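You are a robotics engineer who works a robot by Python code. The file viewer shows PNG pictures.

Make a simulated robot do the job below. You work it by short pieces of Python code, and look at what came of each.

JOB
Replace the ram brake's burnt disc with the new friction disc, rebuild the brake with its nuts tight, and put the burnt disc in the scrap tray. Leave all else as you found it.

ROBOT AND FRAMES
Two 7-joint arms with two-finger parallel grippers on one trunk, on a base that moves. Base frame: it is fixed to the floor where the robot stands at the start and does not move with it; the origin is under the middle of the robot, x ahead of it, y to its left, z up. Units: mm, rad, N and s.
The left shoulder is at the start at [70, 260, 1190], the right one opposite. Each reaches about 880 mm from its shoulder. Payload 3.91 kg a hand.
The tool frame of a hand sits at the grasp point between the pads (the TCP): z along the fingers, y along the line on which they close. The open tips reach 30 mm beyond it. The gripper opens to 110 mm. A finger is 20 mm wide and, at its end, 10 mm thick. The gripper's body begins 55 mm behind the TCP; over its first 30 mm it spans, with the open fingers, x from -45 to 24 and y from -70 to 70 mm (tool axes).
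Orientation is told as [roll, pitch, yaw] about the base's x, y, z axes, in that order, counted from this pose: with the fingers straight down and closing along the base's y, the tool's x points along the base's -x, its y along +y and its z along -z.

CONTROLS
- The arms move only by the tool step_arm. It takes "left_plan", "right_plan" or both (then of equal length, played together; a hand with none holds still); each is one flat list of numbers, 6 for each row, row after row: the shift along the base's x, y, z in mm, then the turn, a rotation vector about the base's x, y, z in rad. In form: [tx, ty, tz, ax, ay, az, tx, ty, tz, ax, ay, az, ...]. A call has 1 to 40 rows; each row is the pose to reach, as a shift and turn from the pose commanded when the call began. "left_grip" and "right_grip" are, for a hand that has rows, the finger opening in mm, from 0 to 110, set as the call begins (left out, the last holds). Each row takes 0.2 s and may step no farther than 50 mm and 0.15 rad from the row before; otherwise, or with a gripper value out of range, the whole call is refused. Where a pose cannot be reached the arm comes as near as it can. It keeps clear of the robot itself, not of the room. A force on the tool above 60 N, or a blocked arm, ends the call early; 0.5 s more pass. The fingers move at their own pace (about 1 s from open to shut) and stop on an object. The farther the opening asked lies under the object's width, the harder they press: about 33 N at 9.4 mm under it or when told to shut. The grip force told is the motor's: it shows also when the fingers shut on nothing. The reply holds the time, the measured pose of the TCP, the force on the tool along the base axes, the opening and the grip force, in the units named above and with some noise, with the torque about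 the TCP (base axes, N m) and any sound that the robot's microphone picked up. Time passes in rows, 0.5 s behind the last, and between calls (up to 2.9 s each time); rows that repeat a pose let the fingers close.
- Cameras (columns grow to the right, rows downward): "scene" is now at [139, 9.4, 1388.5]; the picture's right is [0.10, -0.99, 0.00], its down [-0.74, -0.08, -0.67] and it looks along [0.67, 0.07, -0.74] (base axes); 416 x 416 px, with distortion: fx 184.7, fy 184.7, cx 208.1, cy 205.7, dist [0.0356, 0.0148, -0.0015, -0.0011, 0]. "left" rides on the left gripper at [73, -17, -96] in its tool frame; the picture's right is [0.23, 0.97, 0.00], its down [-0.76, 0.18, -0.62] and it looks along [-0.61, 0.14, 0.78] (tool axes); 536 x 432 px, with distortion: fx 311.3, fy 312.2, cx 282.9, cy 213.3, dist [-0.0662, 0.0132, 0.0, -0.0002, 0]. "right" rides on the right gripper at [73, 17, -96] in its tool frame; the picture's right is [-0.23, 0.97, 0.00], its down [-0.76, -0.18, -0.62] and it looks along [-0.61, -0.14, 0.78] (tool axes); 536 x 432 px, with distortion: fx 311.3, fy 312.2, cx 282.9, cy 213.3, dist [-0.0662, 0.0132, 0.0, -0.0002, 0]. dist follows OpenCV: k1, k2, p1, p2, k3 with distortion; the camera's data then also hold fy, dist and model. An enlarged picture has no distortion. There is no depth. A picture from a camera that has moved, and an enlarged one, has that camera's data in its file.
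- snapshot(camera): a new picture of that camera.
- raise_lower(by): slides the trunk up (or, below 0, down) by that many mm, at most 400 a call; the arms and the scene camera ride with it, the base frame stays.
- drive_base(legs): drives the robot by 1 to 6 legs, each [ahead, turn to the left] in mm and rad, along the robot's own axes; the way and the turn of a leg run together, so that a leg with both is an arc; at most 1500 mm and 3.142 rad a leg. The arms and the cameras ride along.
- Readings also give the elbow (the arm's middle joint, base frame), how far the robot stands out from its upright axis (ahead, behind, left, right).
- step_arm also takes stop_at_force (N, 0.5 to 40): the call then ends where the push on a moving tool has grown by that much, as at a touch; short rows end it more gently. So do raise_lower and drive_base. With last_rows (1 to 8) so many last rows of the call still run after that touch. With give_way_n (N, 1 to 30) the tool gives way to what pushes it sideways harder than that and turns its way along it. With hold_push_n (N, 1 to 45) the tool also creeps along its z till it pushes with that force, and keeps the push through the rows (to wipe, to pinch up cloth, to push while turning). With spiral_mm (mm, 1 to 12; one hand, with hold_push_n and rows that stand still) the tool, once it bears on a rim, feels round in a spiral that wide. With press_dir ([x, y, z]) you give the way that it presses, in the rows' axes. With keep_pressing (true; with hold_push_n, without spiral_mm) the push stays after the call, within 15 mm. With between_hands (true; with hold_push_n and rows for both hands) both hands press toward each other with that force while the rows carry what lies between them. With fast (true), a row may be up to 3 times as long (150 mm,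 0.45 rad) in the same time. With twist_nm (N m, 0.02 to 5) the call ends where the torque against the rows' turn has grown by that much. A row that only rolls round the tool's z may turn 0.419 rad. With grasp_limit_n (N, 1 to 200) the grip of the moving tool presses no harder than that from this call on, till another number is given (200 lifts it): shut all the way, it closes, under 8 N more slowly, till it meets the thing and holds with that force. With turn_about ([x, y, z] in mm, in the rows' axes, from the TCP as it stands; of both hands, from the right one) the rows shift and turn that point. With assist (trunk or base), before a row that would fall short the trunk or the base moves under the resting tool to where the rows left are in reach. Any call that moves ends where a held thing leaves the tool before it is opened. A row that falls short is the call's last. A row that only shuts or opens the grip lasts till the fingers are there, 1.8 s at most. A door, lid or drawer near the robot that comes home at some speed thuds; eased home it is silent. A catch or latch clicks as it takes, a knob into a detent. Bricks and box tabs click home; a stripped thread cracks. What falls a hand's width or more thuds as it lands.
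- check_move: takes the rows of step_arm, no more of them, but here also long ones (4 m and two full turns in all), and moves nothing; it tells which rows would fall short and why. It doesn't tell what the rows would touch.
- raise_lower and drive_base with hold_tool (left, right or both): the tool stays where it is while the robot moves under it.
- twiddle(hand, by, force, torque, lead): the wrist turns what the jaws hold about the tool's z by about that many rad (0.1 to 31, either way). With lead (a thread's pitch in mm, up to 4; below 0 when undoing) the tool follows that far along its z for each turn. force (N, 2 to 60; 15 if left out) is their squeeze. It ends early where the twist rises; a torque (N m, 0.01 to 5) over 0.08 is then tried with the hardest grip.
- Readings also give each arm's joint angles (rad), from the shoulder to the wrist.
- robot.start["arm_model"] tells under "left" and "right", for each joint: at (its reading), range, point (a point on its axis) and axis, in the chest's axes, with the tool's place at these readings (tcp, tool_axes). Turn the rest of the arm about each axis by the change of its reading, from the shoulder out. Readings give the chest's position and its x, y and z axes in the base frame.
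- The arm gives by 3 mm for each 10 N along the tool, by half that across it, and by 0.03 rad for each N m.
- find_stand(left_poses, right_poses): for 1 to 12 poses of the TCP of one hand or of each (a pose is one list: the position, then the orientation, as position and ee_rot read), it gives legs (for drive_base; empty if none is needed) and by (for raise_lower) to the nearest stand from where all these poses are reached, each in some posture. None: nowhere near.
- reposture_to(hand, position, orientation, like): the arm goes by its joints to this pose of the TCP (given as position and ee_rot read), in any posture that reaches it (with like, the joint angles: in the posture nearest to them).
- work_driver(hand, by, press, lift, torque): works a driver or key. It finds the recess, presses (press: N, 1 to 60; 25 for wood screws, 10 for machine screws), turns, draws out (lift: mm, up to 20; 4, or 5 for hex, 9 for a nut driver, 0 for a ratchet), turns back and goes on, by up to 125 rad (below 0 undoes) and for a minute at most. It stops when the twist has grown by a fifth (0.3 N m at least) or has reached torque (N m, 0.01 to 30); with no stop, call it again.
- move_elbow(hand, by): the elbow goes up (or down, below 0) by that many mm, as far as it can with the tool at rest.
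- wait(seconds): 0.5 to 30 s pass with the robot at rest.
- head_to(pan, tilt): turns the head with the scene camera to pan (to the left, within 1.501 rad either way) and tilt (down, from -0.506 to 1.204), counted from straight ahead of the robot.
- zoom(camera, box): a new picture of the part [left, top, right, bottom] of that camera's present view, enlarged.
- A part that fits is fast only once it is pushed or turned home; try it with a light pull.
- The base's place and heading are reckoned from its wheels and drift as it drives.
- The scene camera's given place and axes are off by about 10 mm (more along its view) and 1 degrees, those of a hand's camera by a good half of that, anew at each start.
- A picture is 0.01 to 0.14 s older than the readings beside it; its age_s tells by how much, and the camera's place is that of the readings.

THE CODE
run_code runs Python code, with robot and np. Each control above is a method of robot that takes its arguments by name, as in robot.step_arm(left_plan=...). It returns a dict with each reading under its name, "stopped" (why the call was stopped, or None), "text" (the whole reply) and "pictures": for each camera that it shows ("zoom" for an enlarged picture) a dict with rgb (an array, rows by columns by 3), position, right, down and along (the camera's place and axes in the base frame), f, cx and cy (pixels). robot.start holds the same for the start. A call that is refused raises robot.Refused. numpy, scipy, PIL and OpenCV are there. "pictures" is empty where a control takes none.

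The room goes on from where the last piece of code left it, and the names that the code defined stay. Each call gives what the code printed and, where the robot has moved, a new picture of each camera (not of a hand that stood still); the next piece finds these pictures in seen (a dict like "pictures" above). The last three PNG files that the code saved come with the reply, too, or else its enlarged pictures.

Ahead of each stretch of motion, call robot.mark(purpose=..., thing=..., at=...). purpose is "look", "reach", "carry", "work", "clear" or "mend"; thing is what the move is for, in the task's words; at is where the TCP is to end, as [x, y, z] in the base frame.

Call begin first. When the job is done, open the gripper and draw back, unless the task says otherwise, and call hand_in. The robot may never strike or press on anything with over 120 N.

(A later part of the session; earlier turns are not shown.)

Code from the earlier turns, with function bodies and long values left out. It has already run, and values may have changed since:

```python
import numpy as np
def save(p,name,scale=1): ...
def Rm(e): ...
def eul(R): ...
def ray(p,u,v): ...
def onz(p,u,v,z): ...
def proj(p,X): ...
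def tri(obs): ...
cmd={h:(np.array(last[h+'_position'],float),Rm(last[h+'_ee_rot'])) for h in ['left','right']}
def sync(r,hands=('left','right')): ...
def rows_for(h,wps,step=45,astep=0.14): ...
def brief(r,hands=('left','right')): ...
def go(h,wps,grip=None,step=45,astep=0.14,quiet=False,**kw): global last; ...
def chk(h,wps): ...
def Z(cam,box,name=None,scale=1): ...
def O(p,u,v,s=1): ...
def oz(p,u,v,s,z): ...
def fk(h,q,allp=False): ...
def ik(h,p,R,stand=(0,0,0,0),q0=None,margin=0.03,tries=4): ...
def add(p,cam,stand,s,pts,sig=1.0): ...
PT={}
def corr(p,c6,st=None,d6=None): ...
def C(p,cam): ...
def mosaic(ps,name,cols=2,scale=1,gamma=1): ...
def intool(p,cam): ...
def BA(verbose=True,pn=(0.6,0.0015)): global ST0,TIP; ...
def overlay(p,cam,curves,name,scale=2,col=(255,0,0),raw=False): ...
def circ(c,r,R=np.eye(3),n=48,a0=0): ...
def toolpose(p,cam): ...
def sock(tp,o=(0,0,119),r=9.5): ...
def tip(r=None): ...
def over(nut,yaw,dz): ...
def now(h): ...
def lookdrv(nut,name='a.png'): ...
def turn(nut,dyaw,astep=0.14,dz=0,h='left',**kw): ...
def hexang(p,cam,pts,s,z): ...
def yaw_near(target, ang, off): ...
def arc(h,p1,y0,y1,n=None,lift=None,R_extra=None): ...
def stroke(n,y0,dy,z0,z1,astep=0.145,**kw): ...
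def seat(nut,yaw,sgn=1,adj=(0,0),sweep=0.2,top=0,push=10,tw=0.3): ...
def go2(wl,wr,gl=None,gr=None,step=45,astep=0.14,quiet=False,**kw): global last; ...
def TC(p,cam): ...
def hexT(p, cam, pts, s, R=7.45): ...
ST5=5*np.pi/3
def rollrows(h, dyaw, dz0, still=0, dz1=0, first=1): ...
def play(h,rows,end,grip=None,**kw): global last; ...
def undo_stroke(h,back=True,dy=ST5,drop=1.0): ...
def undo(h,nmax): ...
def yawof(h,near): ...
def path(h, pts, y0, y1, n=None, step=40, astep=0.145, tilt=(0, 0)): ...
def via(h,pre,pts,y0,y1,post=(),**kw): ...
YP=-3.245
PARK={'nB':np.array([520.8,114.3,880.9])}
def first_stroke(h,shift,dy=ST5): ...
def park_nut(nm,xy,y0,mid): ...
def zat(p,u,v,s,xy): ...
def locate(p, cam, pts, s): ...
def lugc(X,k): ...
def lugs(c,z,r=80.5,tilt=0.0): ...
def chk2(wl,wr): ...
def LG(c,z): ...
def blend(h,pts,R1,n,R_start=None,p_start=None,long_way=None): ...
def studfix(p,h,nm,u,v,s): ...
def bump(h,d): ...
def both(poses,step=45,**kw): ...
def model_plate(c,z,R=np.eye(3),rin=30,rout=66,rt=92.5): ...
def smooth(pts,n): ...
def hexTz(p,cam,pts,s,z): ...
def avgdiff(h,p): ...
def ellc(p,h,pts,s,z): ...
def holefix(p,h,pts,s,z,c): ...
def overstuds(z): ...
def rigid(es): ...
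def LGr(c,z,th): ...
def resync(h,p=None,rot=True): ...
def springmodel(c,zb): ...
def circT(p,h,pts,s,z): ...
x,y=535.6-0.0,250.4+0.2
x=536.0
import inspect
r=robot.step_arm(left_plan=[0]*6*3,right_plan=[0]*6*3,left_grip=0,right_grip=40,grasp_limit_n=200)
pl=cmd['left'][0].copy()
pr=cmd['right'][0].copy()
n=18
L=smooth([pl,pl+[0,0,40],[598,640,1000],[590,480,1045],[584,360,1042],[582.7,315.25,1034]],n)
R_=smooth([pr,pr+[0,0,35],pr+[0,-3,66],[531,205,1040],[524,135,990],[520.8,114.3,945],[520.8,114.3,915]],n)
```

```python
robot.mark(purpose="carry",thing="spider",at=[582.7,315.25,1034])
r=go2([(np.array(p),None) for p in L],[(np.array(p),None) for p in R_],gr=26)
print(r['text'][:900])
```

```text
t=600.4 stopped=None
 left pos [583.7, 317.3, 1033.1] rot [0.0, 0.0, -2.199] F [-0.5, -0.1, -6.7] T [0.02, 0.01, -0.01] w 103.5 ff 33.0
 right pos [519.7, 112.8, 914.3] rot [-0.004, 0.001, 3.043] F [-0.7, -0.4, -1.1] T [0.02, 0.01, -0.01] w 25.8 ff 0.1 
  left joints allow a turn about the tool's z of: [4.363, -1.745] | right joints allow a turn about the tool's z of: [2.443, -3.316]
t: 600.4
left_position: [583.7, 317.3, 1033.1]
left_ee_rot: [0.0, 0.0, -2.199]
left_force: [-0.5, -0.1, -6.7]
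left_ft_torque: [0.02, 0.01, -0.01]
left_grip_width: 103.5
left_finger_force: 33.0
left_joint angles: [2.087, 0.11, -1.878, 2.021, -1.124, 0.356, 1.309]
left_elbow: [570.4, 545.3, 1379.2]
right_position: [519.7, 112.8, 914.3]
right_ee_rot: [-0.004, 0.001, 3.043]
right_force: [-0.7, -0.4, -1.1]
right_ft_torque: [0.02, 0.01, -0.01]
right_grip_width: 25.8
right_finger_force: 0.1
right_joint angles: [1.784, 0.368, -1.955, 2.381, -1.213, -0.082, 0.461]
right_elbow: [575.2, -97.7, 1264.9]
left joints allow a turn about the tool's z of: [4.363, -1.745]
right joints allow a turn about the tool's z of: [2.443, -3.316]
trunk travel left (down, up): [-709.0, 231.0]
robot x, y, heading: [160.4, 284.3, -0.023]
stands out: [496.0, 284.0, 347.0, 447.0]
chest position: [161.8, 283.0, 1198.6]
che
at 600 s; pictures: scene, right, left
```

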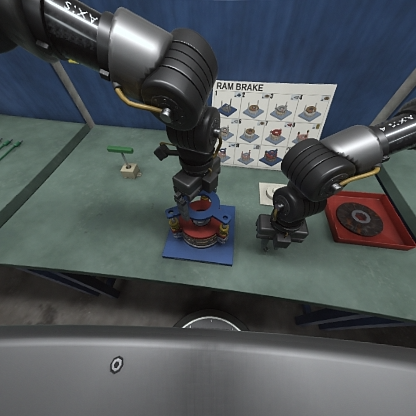

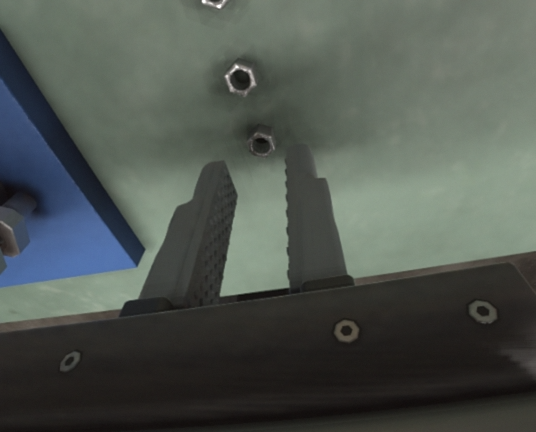

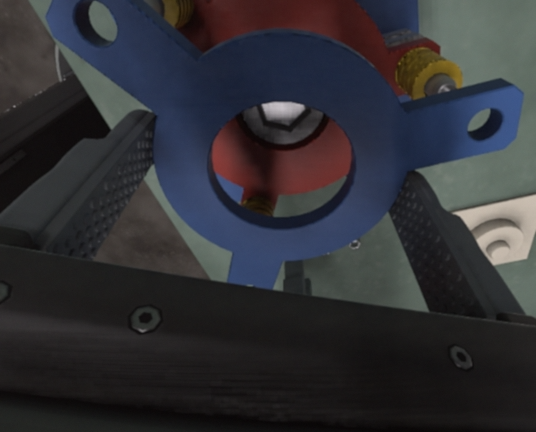

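```python
zs=Z('scene',[160,185,240,265],'a.png',2)
zl1=Z('left',[40,0,200,130],'b.png')
zl2=Z('left',[385,35,535,165],'c.png')
print(zs['rgb'].shape, zl1['rgb'].shape, zl2['rgb'].shape)
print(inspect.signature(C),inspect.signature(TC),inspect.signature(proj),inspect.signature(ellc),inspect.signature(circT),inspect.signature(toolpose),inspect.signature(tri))
```

```text
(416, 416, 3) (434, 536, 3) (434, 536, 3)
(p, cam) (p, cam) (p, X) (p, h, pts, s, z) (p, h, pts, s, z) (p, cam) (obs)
at 600 s; pictures: a.png, b.png, c.png
```

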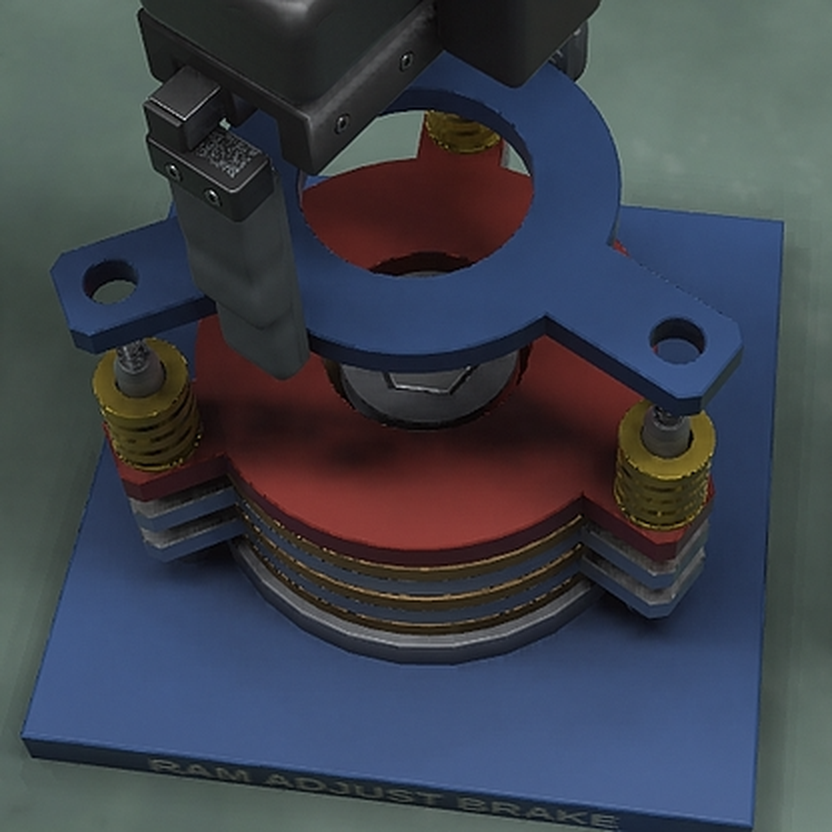

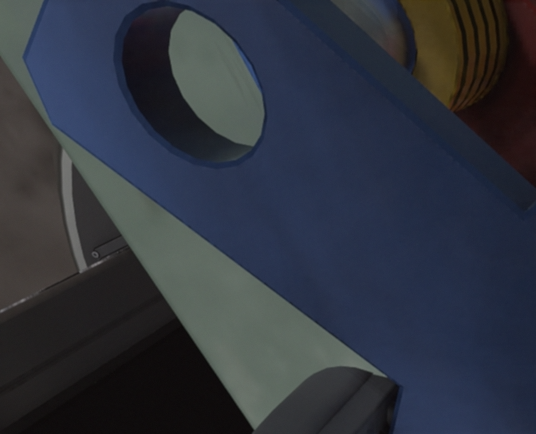

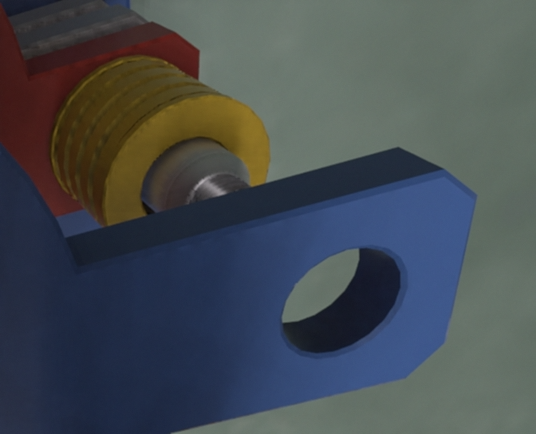

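```python
import numpy as np
for zt in (1011,1012.5,1014):
    try:
        ps=C(zs,'scene')
        a=oz(ps,110,281,2,zt); b=oz(ps,678,341,2,zt)
        print('scene',zt,np.round(a,1),np.round(b,1))
    except Exception as e: print(e)
for zt in (1011,1012.5,1014):
    p1=C(zl1,'left'); p2=C(zl2,'left')
    print('left',zt,np.round(oz(p1,191,85,1,zt),1),np.round(oz(p2,344,300,1,zt),1))
print(PT)
ps=C(zs,'scene')
for k in ('nA','nB'):
    for z in (964,975,988,1003,1012.5):
        print(k,z,np.round(np.array(proj(ps,np.array([PT[k][0],PT[k][1],z])))*2,0))
p2=C(zl2,'left')
for z in (964,975,988,1003,1012.5):
    print(z,np.round(np.array(proj(p2,np.array([PT['nC'][0],PT['nC'][1],z]))),0),np.round(np.array(proj(p1,np.array([PT['nA'][0],PT['nA'][1],z]))),0))
```

```text
scene 1011 [ 549.7  388.3 1011. ] [ 534.7  250.3 1011. ]
scene 1012.5 [ 548.7  387.9 1012.5] [ 533.7  250.4 1012.5]
scene 1014 [ 547.7  387.5 1014. ] [ 532.8  250.6 1014. ]
left 1011 [ 549.9  387.9 1011. ] [ 663.3  305.1 1011. ]
left 1012.5 [ 550.7  387.8 1012.5] [ 662.5  306.1 1012.5]
left 1014 [ 551.5  387.6 1014. ] [ 661.8  307.1 1014. ]
{'bBL': array([697.58, 408.69, 866.17]), 'bBR': array([675.19, 200.55, 866.06]), 'bFL': array([489.63, 431.02, 865.99]), 'bFLb': array([489.8 , 431.06, 850.28]), 'bFR': array([467.85, 222.02, 865.96]), 'bFRb': array([467.49, 222.17, 850.33]), 'gB': array([808.22,  40.13, 875.15]), 'gF': array([683.32,  53.34, 875.18]), 'gL': array([752.59, 109.34, 875.14]), 'gR': array([739.28, -15.84, 875.17]), 'hBL': array([873.35, 641.51, 888.51]), 'hBR': array([868.23, 592.05, 888.49]), 'hFL': array([823.96, 646.7 , 888.54]), 'hFLb': array([824.11, 646.7 , 850.26]), 'hFR': array([818.75, 597.13, 888.52]), 'hFRb': array([818.8 , 597.54, 850.32]), 'hand': array([844.78, 617.53, 980.24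]), 'nA': array([550.36, 388.38, 987.8 ]), 'nB': array([535.58, 250.43, 987.72]), 'nC': array([662.19, 306.95, 987.64]), 'sFL': array([697.17, 107.34, 850.61]), 'sFR': array([685.66,  -2.19, 850.6 ]), 'xBL': array([762.07,  54.05, 883.95]), 'xBR': array([760.08,  35.89, 884.05]), 'xL': array([747.4 ,  64.67, 884.01]), 'xR': array([743.06,  28.97, 884.01]), 'bBLb': array([697.66, 408.73, 850.21]), 'kBL': array([599.72, 322.42, 930.88]), 'kBR': array([597.88, 303.91, 929.77])}
nA 964 [[140. 378.]]
nA 975 [[134. 356.]]
nA 988 [[125. 329.]]
nA 1003 [[115. 296.]]
nA 1012.5 [[108. 275.]]
nB 964 [[665. 435.]]
nB 975 [[668. 414.]]
nB 988 [[671. 387.]]
nB 1003 [[675. 355.]]
nB 1012.5 [[677. 334.]]
964 [[178. 172.]] [[360.  35.]]
975 [[208. 194.]] [[329.  43.]]
988 [[247. 224.]] [[288.  53.]]
1003 [[301. 265.]] [[229.  68.]]
1012.5 [[341. 295.]] [[184.  80.]]
at 600 s; pictures: none, as the robot has not moved
```

```python
zr=Z('right',[205,45,305,170],'a.png',2)
print(zr['rgb'].shape)
```

```text
(434, 536, 3)
at 600 s; pictures: a.png
```

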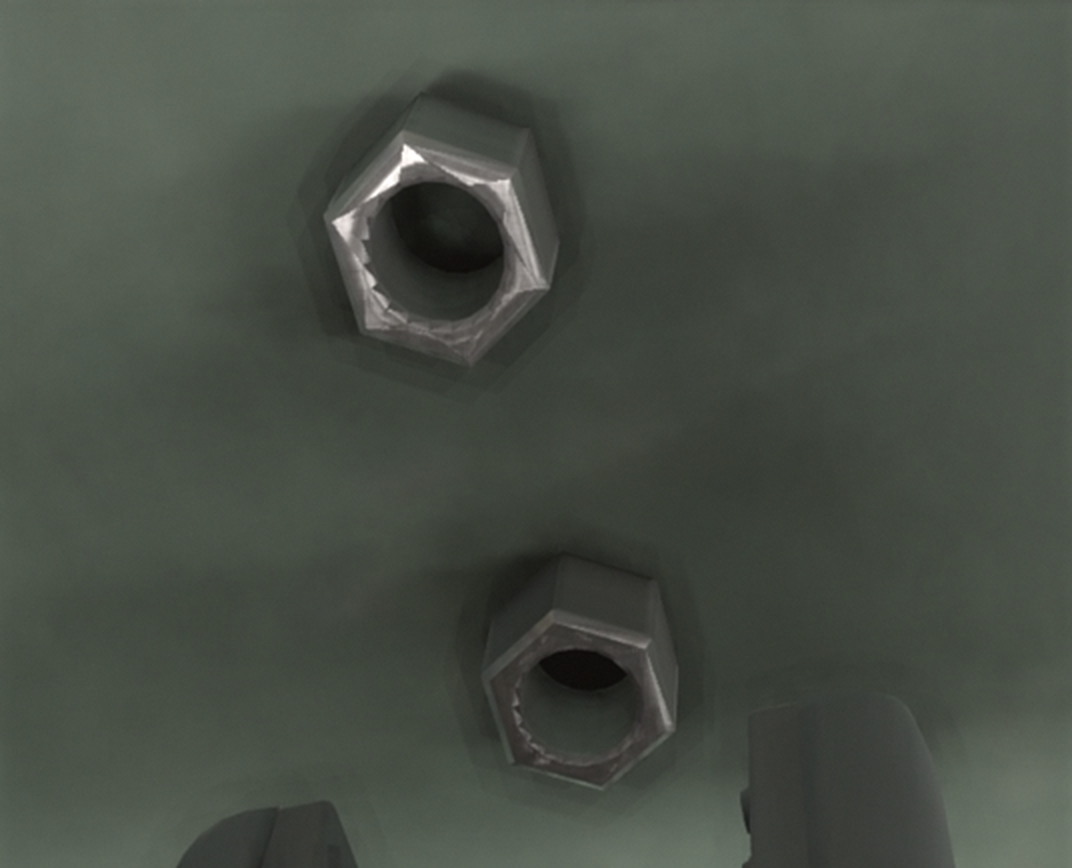

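```python
pr_=C(zr,'right')
def hexinfo(p,pts,s,z):
    P=np.array([oz(p,u,v,s,z) for u,v in pts]); c=P.mean(0)
    d=P-c; ang=np.arctan2(d[:,1],d[:,0]); a=np.angle(np.exp(6j*ang).mean())/6
    return np.round(c,1), round(a,3), np.round(np.linalg.norm(d,axis=1),1)
for z in (860,861,862):
    print(z,hexinfo(pr_,[(553,612),(650,640),(675,728),(603,788),(512,762),(484,678)],2,z), hexinfo(pr_,[(405,137),(513,173),(550,286),(470,364),(362,332),(326,219)],2,z))
print('bottom edge', oz(pr_,565,553,2,850.3), oz(pr_,553,612,2,861), oz(pr_,657,579,2,850.3), oz(pr_,650,640,2,861))
print(toolpose(zr,'right'))
print(cmd['right'][0], YP, YP+np.pi)
```

```text
860 (array([521.7, 113.9, 860. ]), np.float64(-0.09), array([7.3, 7.3, 7.3, 7.2, 7.2, 7.2])) (array([554.2, 111.5, 860. ]), np.float64(-0.091), array([7.1, 7.1, 7.4, 7.2, 7.3, 7.3]))
861 (array([522.1, 113.7, 861. ]), np.float64(-0.09), array([7.2, 7.2, 7.3, 7.2, 7.2, 7.2])) (array([554.4, 111.3, 861. ]), np.float64(-0.091), array([7.1, 7. , 7.4, 7.1, 7.3, 7.2]))
862 (array([522.6, 113.5, 862. ]), np.float64(-0.09), array([7.2, 7.2, 7.2, 7.1, 7.1, 7.1])) (array([554.6, 111.1, 862. ]), np.float64(-0.091), array([7. , 7. , 7.3, 7.1, 7.2, 7.2]))
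bottom edge [529.2  112.79 850.3 ] [529.32 112.99 861.  ] [525.1  106.87 850.3 ] [525.15 107.12 861.  ]
(array([519.44, 113.54, 912.92]), array([[ 1. , -0.1,  0. ],
       [-0.1, -1. ,  0. ],
       [ 0. , -0. , -1. ]]))
[520.8 114.3 915. ] -3.245 -0.10340734641020699
at 600 s; pictures: none, as the robot has not moved
```

```python
robot.mark(purpose="carry",thing="spider",at=[583.0,315.7,995])
zl=[1029,1024,1020,1016,1012,1008,1004,1001,998.5,996.5,994.5,992.5,990.5]
zr_=[911,906,901,896,891,887,884,882.3,882.3,882.3,882.3,882.3,882.3]
r=go2([(np.array([583.0,315.7,z]),None) for z in zl],[(np.array([522.8,114.5,z]),None) for z in zr_],stop_at_force=11)
print(r['text'][:700])
```

```text
synced left 6.407027391856585
synced right 2.2912878474779346
t=603.6 stopped=stopped in row 13 (left hand): the force on the tool changed by as much as was asked; the commanded pose now lies on the row's line, as far along as the tool got
 left pos [583.6, 317.2, 996.7] rot [0.0, 0.0, -2.199] F [0.1, 0.4, -4.9] T [-0.02, -0.1, 0.07] w 103.5 ff 33.4
 right pos [523.0, 112.5, 883.4] rot [-0.004, 0.001, 3.042] F [-0.4, 0.2, -0.3] T [0.0, 0.02, 0.02] w 25.8 ff 0.0 
  left joints allow a turn about the tool's z of: [4.363, -1.745] | right joints allow a turn about the tool's z of: [2.443, -3.316] | stopped in row 13 (left hand): the force on the tool changed by as much as was asked; the commanded pose now lies on the row's line, as far along as the tool got
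t: 603.6
left_position: [583.6, 317.2, 996.7]
left_ee_rot: [0.0, 0.0, -2.199]
left_force: [0.1, 0.4, -4.9]
left_ft_torque: [-0.02, -0.1, 0.07]
left_grip_width: 103.5
left_finger_force: 33.4
left_joint angles: [2.018, 0.094, -1.922, 2.021, -1.103, 0.271, 1.309]
left_elbow: [584.0, 540.5, 1353.4]
right_position: [523.0, 112.5, 883.4]
right_ee_rot: [-0.004, 0.001, 3.042]
right_force: [-0.4, 0.2, -0.3]
right_ft_torque: [0.0, 0.02, 0.02]
right_grip_width: 25.8
right_finger_force: 0.0
right_joint angles: [1.717, 0.36, -2.007, 2.327, -1.19, -0.161, 0.408]
right_elbow: [582.5, -95.9, 1239.2]
left joints allow a turn about the tool's z of: [4.363, -1.745]
right joints allow a turn about the tool's z
at 604 s; pictures: scene, right, left
```

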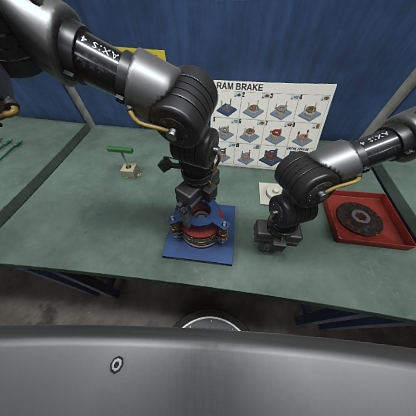

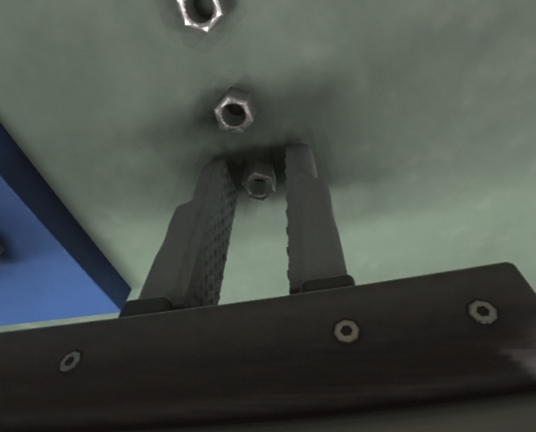

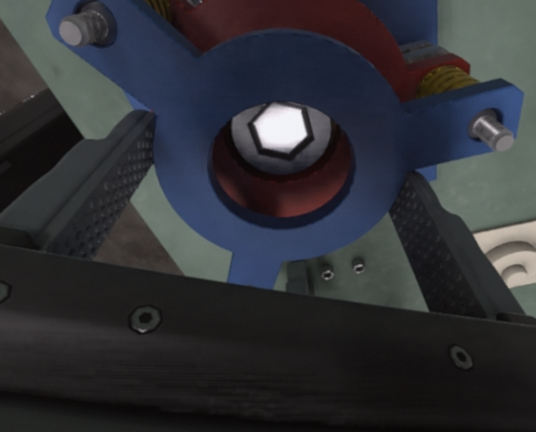

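```python
zr=Z('right',[205,125,315,215],'a.png',2)
zs=Z('scene',[160,185,240,265],'b.png',2)
print(cmd['left'][0],cmd['right'][0])
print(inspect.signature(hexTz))
```

```text
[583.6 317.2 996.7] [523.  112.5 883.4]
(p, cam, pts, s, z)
at 604 s; pictures: a.png, b.png
```

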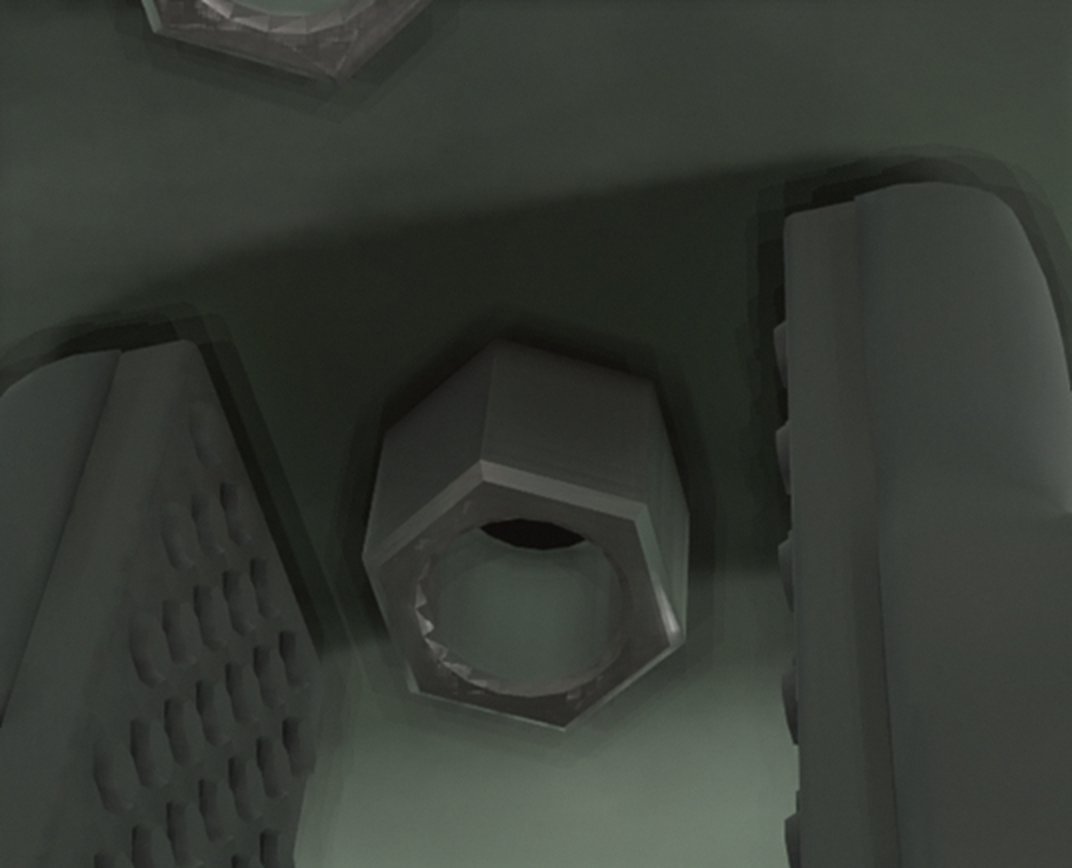

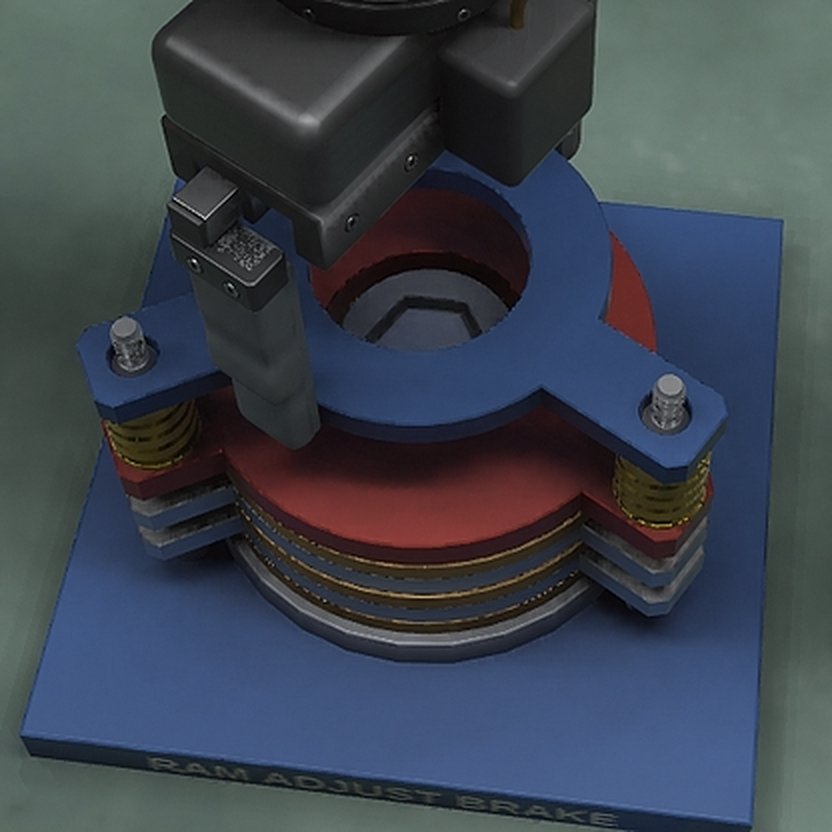

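```python
pt=TC(zr,'right')
top=[(482,461),(646,503),(684,640),(566,730),(410,690),(364,558)]
for z in (20,21,22,23,24):
    print(z,hexinfo(pt,top,2,z))
for z in (30,31,32,33,34):
    print(z,oz(pt,497,338,2,z),oz(pt,652,380,2,z))
for z in (21,22,23): print(z,oz(pt,482,461,2,z),oz(pt,646,503,2,z))
print('tip',oz(pt,790,215,2,30),oz(pt,190,342,2,30))
```

```text
20 (array([-0.8, -0.5, 20. ]), np.float64(0.005), array([7.2, 7.4, 7.3, 7.3, 7.3, 7.3]))
21 (array([-1.4, -0.7, 21. ]), np.float64(0.005), array([7.3, 7.4, 7.4, 7.4, 7.4, 7.4]))
22 (array([-2. , -0.9, 22. ]), np.float64(0.005), array([7.4, 7.5, 7.4, 7.4, 7.5, 7.4]))
23 (array([-2.7, -1.2, 23. ]), np.float64(0.005), array([7.4, 7.6, 7.5, 7.5, 7.5, 7.5]))
24 (array([-3.3, -1.4, 24. ]), np.float64(0.005), array([7.5, 7.6, 7.6, 7.6, 7.6, 7.6]))
30 [ 6.88 -0.29 30.  ] [ 3.25  6.04 30.  ]
31 [ 6.36 -0.5  31.  ] [ 2.7   5.88 31.  ]
32 [ 5.85 -0.71 32.  ] [ 2.16  5.72 32.  ]
33 [ 5.33 -0.92 33.  ] [ 1.61  5.56 33.  ]
34 [ 4.81 -1.13 34.  ] [ 1.06  5.41 34.  ]
21 [ 5.92 -0.64 21.  ] [ 2.32  5.75 21.  ]
22 [ 5.36 -0.87 22.  ] [ 1.72  5.58 22.  ]
23 [ 4.79 -1.1  23.  ] [ 1.12  5.41 23.  ]
tip [ 9.94 13.92 30.  ] [  9.72 -13.9   30.  ]
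at 604 s; pictures: none, as the robot has not moved
```

```python
pl=cmd['left'][0].copy(); pr=cmd['right'][0].copy()
robot.mark(purpose="reach",thing="nut",at=list(pr+[-1.4,0.9,-1.3]))
r=go2([(pl+[0,0,-1.2],None)],[(pr+[-1.4,0.9,-1.3],None)])
r=robot.step_arm(left_plan=[0]*6,right_plan=[0]*6,left_grip=110,right_grip=0,grasp_limit_n=20)
print(r['text'][:800])
print(rollrows('right',-ST5,0,still=1,dz1=-1))
```

```text
t=604.0 stopped=None
 left pos [583.5, 317.1, 996.7] rot [0.0, 0.0, -2.199] F [0.3, -0.4, -2.6] T [-0.04, 0.03, 0.01] w 103.5 ff 32.6
 right pos [521.5, 112.8, 881.8] rot [-0.004, 0.001, 3.042] F [0.2, 0.0, 0.3] T [0.0, 0.01, -0.02] w 25.8 ff 0.1 
  left joints allow a turn about the tool's z of: [4.363, -1.745] | right joints allow a turn about the tool's z of: [2.443, -3.316]
t: 605.3
left_position: [583.0, 317.1, 994.5]
left_ee_rot: [0.0, 0.0, -2.199]
left_force: [-0.1, 0.3, 0.4]
left_mean force: [0.3, 0.01, -0.36]
left_ft_torque: [-0.02, 0.01, -0.03]
left_grip_width: 110.0
left_finger_force: 0.1
left_joint angles: [2.014, 0.094, -1.923, 2.021, -1.103, 0.265, 1.309]
left_elbow: [581.7, 541.6, 1352.9]
right_position: [521.1, 112.6, 882.0]
right_ee_rot: [-0.004, 0.001, 3.042]
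right_force: [0.3, 0.0, 0.6]
right_mean force: [-0.09, 0.03, 0.05]
right_ft_torque: [-0.01, -0.01, 0.0]
right_grip_width: 12.7
right_finger_force: 18.7
right_joint angles: [1.714, 0.354, -2.009, 2.328, -1.19, -0.164, 0.414]
right_elbow: [582.6, -92.3, 1236.5]
left joints allow a turn about the tool's z of: [4.363, -1.745]
right joints allow a turn about the tool's z of: [2.443, -3.316]
trun
([array([-0., -0.,  0.,  0.,  0.,  0.]), array([-0. , -0. ,  0. ,  0. ,  0. , -0.4]), array([-0.  , -0.  ,  0.  ,  0.  ,  0.  , -0.81]), array([-0.  , -0.  ,  0.  ,  0.  ,  0.  , -1.21]), array([-0.  , -0.  ,  0.  ,  0.  ,  0.01, -1.61]), array([-0.  , -0.  ,  0.  ,  0.  ,  0.01, -2.01]), array([-0.  , -0.  ,  0.  ,  0.  ,  0.01, -2.42]), array([-0.  , -0.  ,  0.  ,  0.  ,  0.01, -2.82]), array([-0.  , -0.  ,  0.  , -0.  , -0.01,  3.06]), array([-0.  , -0.  ,  0.  , -0.  , -0.01,  2.66]), array([-0.  , -0.  ,  0.  , -0.  , -0.01,  2.26]), array([-0.  , -0.  ,  0.  , -0.  , -0.01,  1.85]), array([-0.  , -0.  ,  0.  , -0.  , -0.01,  1.45]), array([-0.  , -0.  ,  0.  , -0.  , -0.  ,  1.05]), array([ 0.  ,  0.  , -1.  , -0.  , -0.  ,  1.05])], (array([521.6, 113.4, 881.1]), array([[ 0.58,  0.81,  0.  ],
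       [ 0.81, -0.58,  0.  ],
       [ 0.  , -0.  , -1.  ]])))
at 605 s; pictures: scene, right, left
```

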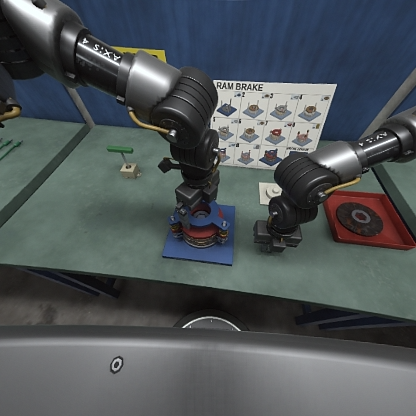

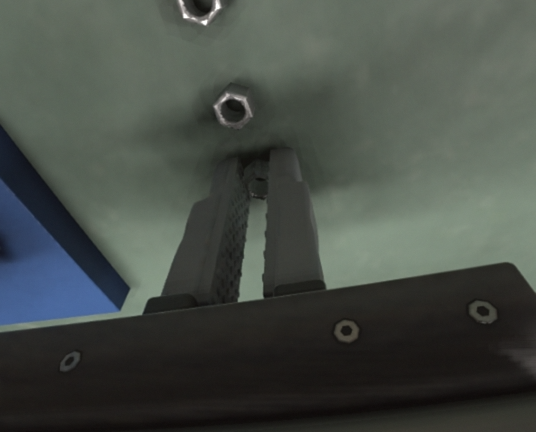

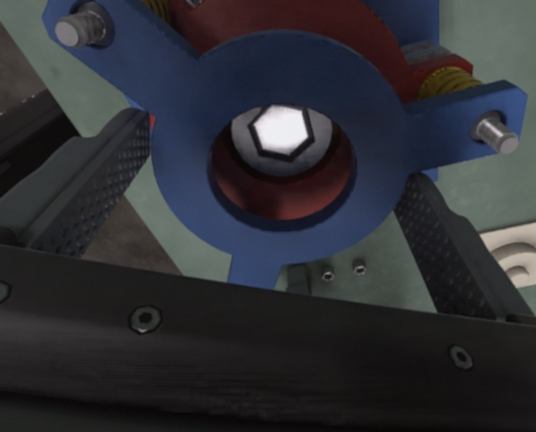

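```python
pl=cmd['left'][0].copy(); pr=cmd['right'][0].copy()
n=23
Y0=-0.06
def ypath(pts,y0,y1,n,hold=0):
    P=smooth([np.array(p,float) for p in pts],n)
    out=[]
    for i,p in enumerate(P):
        f=max(0,(i+1-hold))/(n-hold)
        out.append((np.array(p),Rm([0,0,y0+(y1-y0)*f])))
    return out
wr=ypath([pr,pr+[0,0,30],[523,140,980],[530,205,1038],[535,243,1040],[536.0,251.0,1030]],YP,Y0,n+1,hold=1)
wl=ypath([pl,pl+[0,0,30],pl+[5,8,62],[660,420,1075],[790,570,1065],[843,616,1045],[846.4,618.6,1025]],-2.199,-1.671,n+1,hold=6)
for a,b in zip(wl,wr): print(np.round(a[0]),np.round(eul(a[1]),2),np.round(b[0]),np.round(eul(b[1]),2))
```

```text
[ 584.  317. 1004.] [ 0.   0.  -2.2] [522. 113. 886.] [0.   0.   3.04]
[ 584.  317. 1016.] [ 0.   0.  -2.2] [522. 113. 892.] [ 0.    0.   -3.11]
[ 584.  317. 1030.] [ 0.   0.  -2.2] [522. 113. 900.] [ 0.    0.   -2.97]
[ 586.  321. 1049.] [ 0.   0.  -2.2] [522. 113. 908.] [ 0.    0.   -2.83]
[ 590.  327. 1059.] [ 0.   0.  -2.2] [522. 114. 917.] [ 0.    0.   -2.69]
[ 598.  339. 1064.] [ 0.   0.  -2.2] [522. 115. 927.] [ 0.    0.   -2.55]
[ 611.  356. 1069.] [ 0.    0.   -2.17] [522. 119. 939.] [ 0.    0.   -2.41]
[ 627.  377. 1072.] [ 0.    0.   -2.14] [522. 123. 950.] [ 0.    0.   -2.28]
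[ 644.  400. 1074.] [ 0.    0.   -2.11] [522. 129. 962.] [ 0.    0.   -2.14]
[ 661.  422. 1075.] [ 0.    0.   -2.08] [523. 136. 973.] [ 0.  0. -2.]
[ 678.  442. 1075.] [ 0.    0.   -2.05] [523. 142. 984.] [ 0.    0.   -1.86]
[ 694.  462. 1074.] [ 0.    0.   -2.02] [524. 150. 995.] [ 0.    0.   -1.72]
[ 711.  483. 1073.] [ 0.    0.   -1.99] [ 525.  159. 1006.] [ 0.    0.   -1.58]
[ 728.  503. 1072.] [ 0.    0.   -1.96] [ 526.  169. 1017.] [ 0.    0.   -1.44]
[ 745.  522. 1070.] [ 0.    0.   -1.93] [ 527.  179. 1026.] [ 0.    0.   -1.31]
[ 761.  540. 1069.] [ 0.    0.   -1.91] [ 528.  190. 1033.] [ 0.    0.   -1.17]
[ 777.  557. 1067.] [ 0.    0.   -1.88] [ 529.  200. 1037.] [ 0.    0.   -1.03]
[ 793.  572. 1065.] [ 0.    0.   -1.85] [ 531.  210. 1038.] [ 0.    0.   -0.89]
[ 810.  588. 1061.] [ 0.    0.   -1.82] [ 532.  221. 1039.] [ 0.    0.   -0.75]
[ 826.  602. 1057.] [ 0.    0.   -1.79] [ 533.  231. 1040.] [ 0.    0.   -0.61]
[ 837.  611. 1051.] [ 0.    0.   -1.76] [ 535.  239. 1040.] [ 0.    0.   -0.48]
[ 843.  616. 1045.] [ 0.    0.   -1.73] [ 535.  245. 1039.] [ 0.    0.   -0.34]
[ 845.  618. 1035.] [ 0.   0.  -1.7] [ 536.  249. 1035.] [ 0.   0.  -0.2]
[ 846.  619. 1025.] [ 0.    0.   -1.67] [ 536.  251. 1030.] [ 0.    0.   -0.06]
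at 605 s; pictures: none, as the robot has not moved
```

```python
robot.mark(purpose="carry",thing="nut",at=[536.0,251.0,1030])
r=go2(wl,wr,astep=0.149)
print(r['text'][:100])
zr=Z('right',[205,100,315,215],'a.png',2)
zs=Z('scene',[205,195,245,235],'b.png',2)
```

```text
t=610.6 stopped=None
 left pos [846.6, 619.0, 1024.4] rot [0.001, 0.0, -1.671] F [-0.1, 0.2, 0.2] T [0.01, 0.01, -0.02] w 110.0 ff 0.0
 right pos [536.0, 250.7, 1028.9] rot [-0.001, 0.003, -0.057] F [0.6, 0.0, 0.0] T [0.01, -0.01, -0.02] w 12.6 ff 18.5 
  left joints allow a turn about the tool's z of: [3.491, -2.793] | right joints allow a turn about the tool's z of: [5.585, -0.349]
t: 610.6
left_position: [846.6, 619.0, 1024.4]
left_ee_rot: [0.001, 0.0, -1.671]
left_force: [-0.1,
at 611 s; pictures: scene, right, left, a.png, b.png
```

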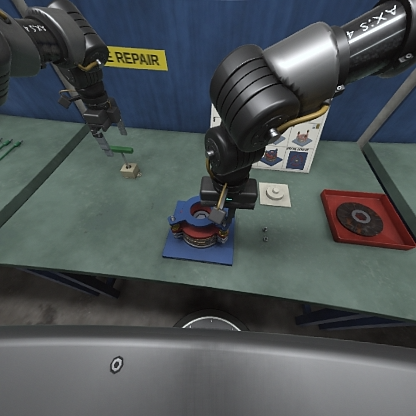

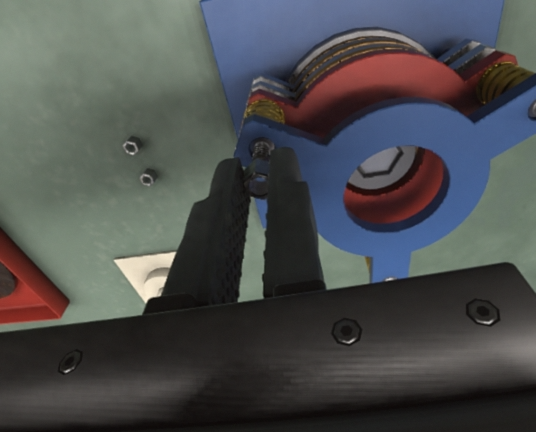

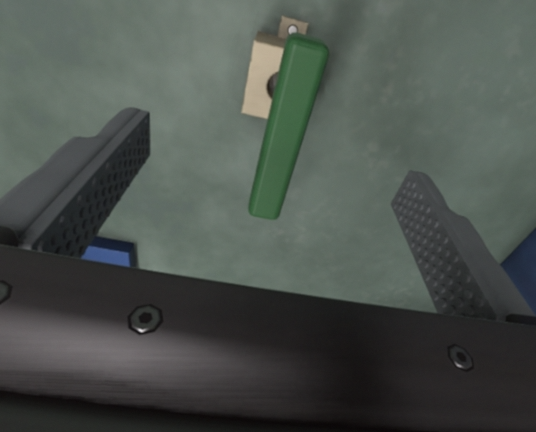

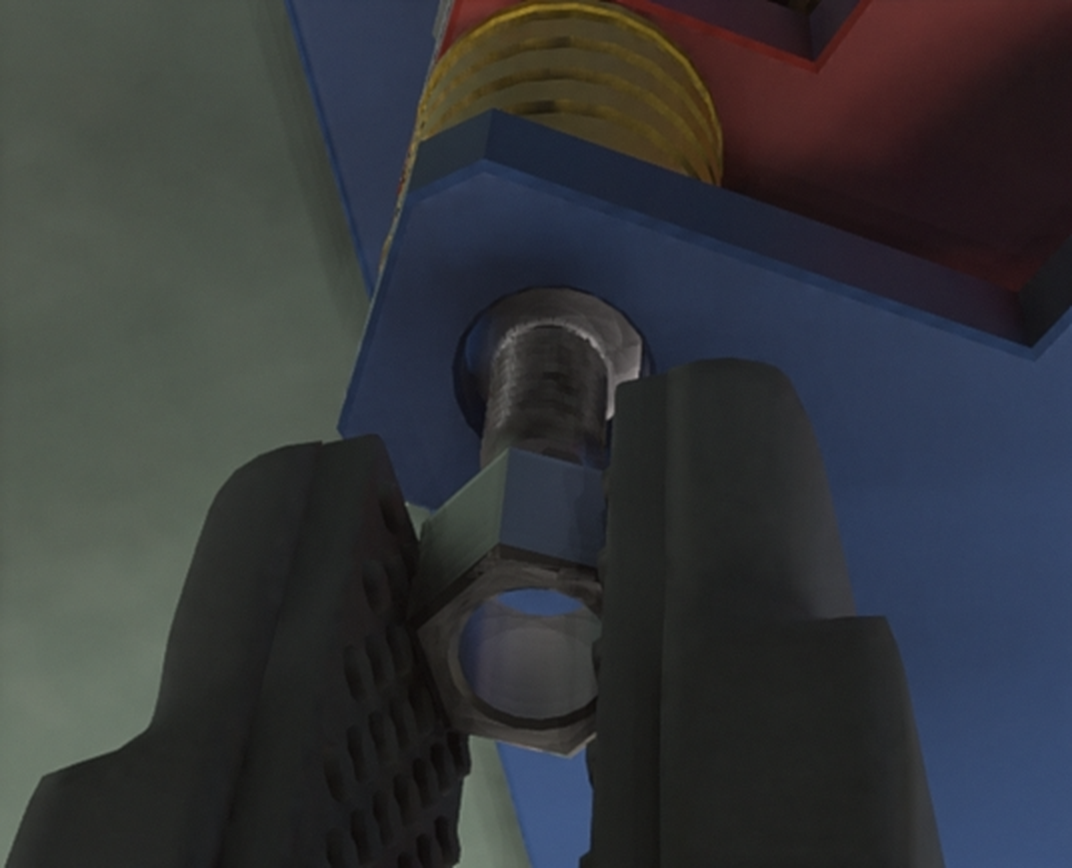

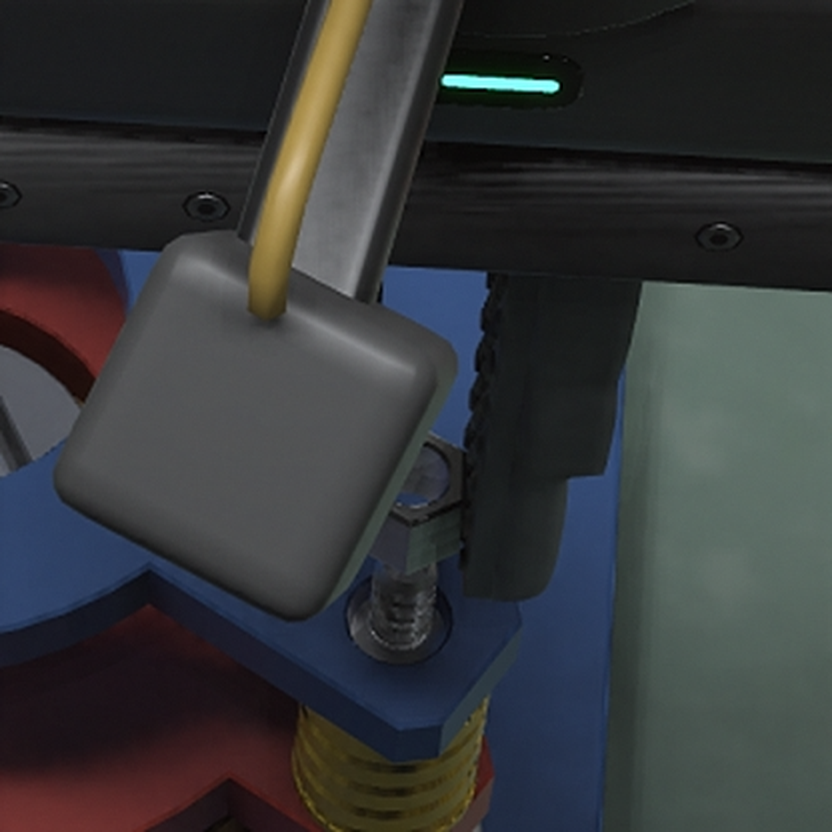

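```python
pt=TC(zr,'right'); pb=C(zr,'right')
print(toolpose(zr,'right')[0])
for z in (20,21,22):
    print('nut top',z,oz(pt,498,545,2,z),oz(pt,417,628,2,z),oz(pt,570,756,2,z),'hole',oz(pt,538,654,2,z))
for z in (30,31,32): print('nut bot',z,oz(pt,510,449,2,z))
for z in (53,54,55,56,57):
    print('hole',z,oz(pt,555,370,2,z),'studbase',oz(pt,550,372,2,z))
from PIL import Image, ImageDraw
def draw(p,curves,name,s=2):
    im=Image.fromarray(p['rgb']).resize((p['rgb'].shape[1]*s,p['rgb'].shape[0]*s),Image.LANCZOS); d=ImageDraw.Draw(im)
    for cv,col in curves:
        uv=np.array([np.array(proj(p,np.array(x,float))).ravel() for x in cv])*s+(s-1)/2
        d.line([tuple(x) for x in uv]+[tuple(uv[0])],fill=col,width=1)
    im.save(name)
def hexa(c,r=7.4,a0=0): return [np.array(c)+[r*np.cos(a0+k*np.pi/3),r*np.sin(a0+k*np.pi/3),0] for k in range(6)]
draw(pt,[(hexa([0,0,20.5]),(255,0,0)),(hexa([0,0,31.2]),(255,0,0)),(circ(np.array([0,0,55.]),4),(0,255,0)),(circ(np.array([0,0,55.]),6.75),(0,255,0)),(circ(np.array([0,0,41.3]),4),(0,255,0))],'a.png')
ps=C(zs,'scene')
B=PT['nB']
draw(ps,[(circ(np.array([B[0],B[1],974.]),4),(0,255,0)),(circ(np.array([B[0],B[1],974.]),6.75),(0,255,0)),(circ(np.array([B[0],B[1],987.7]),4),(0,255,0)),(hexa([B[0],B[1],1029-20.5],a0=-0.06),(255,0,0)),(hexa([B[0],B[1],1029-31.2],a0=-0.06),(255,0,0))],'b.png')
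```

```text
[ 535.33  250.85 1027.86]
nut top 20 [ 6.78 -0.11 20.  ] [ 2.58 -6.01 20.  ] [-7.9   0.12 20.  ] hole [-0.59  0.16 20.  ]
nut top 21 [ 6.22 -0.34 21.  ] [ 1.98 -6.29 21.  ] [-8.6 -0.1 21. ] hole [-1.22 -0.07 21.  ]
nut top 22 [ 5.65 -0.57 22.  ] [ 1.38 -6.57 22.  ] [-9.3  -0.33 22.  ] hole [-1.85 -0.29 22.  ]
nut bot 30 [ 7.18  0.03 30.  ]
nut bot 31 [ 6.67 -0.17 31.  ]
nut bot 32 [ 6.15 -0.38 32.  ]
hole 53 [ 0.46 -0.17 53.  ] studbase [ 0.39 -0.54 53.  ]
hole 54 [-0.02 -0.35 54.  ] studbase [-0.09 -0.72 54.  ]
hole 55 [-0.5  -0.52 55.  ] studbase [-0.57 -0.9  55.  ]
hole 56 [-0.98 -0.7  56.  ] studbase [-1.05 -1.08 56.  ]
hole 57 [-1.46 -0.88 57.  ] studbase [-1.53 -1.25 57.  ]
at 611 s; pictures: a.png, b.png
```

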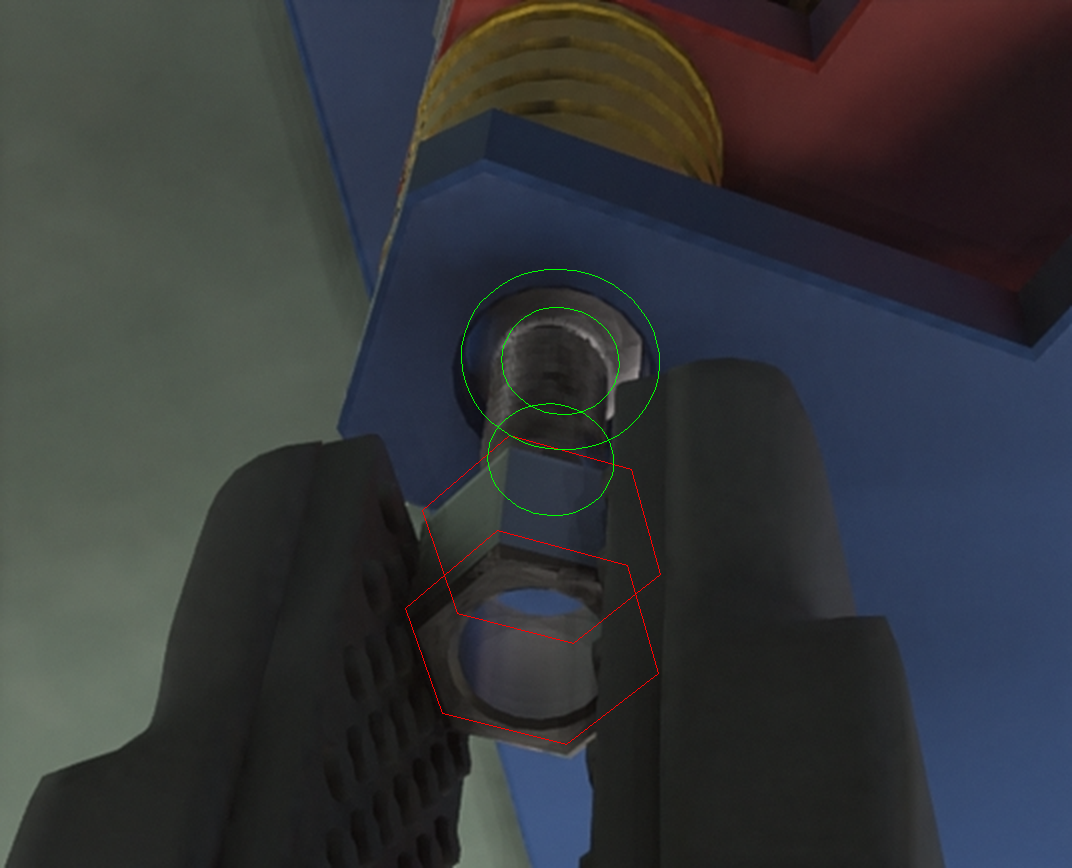

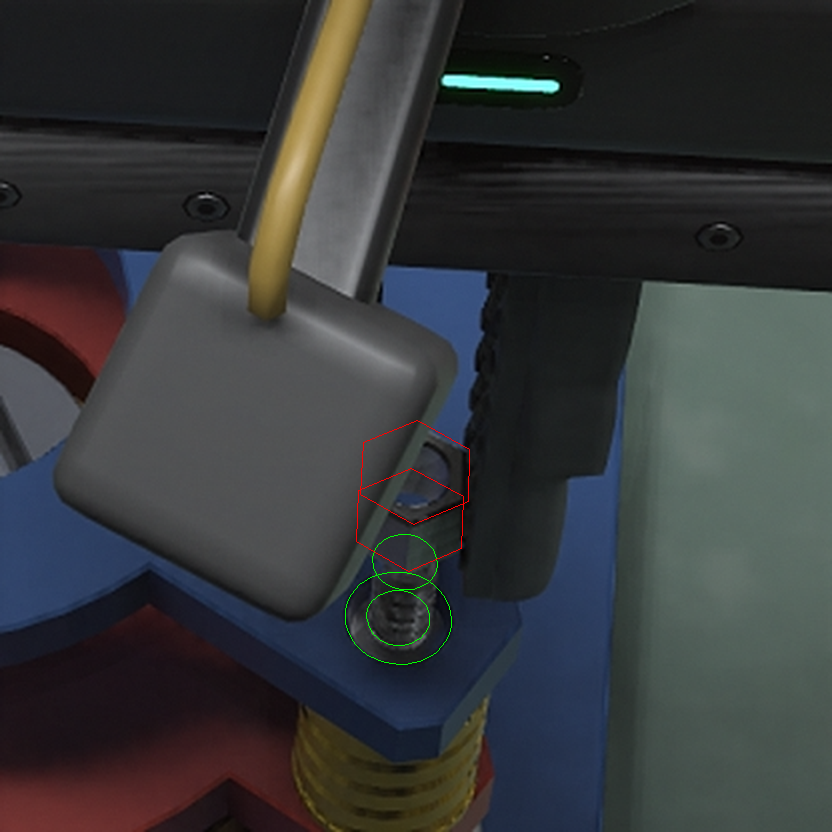

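```python
x,y=536.0,250.5
robot.mark(purpose="carry",thing="nut",at=[x,y,1014])
r=go('right',[([x,y,1023],None,3.5),([x,y,1009],None,1.75)],stop_at_force=4)
zr=Z('right',[205,100,315,215],'a.png',2)
zs=Z('scene',[205,195,245,235],'b.png',2)
print(cmd['right'][0])
```

```text
t=613.1 stopped=stopped in row 10 (right hand): the force on the tool changed by as much as was asked; the commanded pose now lies on the row's line, as far along as the tool got
 right pos [535.7, 252.0, 1013.7] rot [-0.001, 0.002, -0.061] F [-0.9, -0.1, 0.5] T [0.0, 0.04, 0.0] w 12.6 ff 17.7 
  right joints allow a turn about the tool's z of: [5.585, -0.349] | stopped in row 10 (right hand): the force on the tool changed by as much as was asked; the commanded pose now lies on the row's line, as far along as the tool got
[ 535.7  252.  1013.7]
at 613 s; pictures: scene, right, a.png, b.png
```

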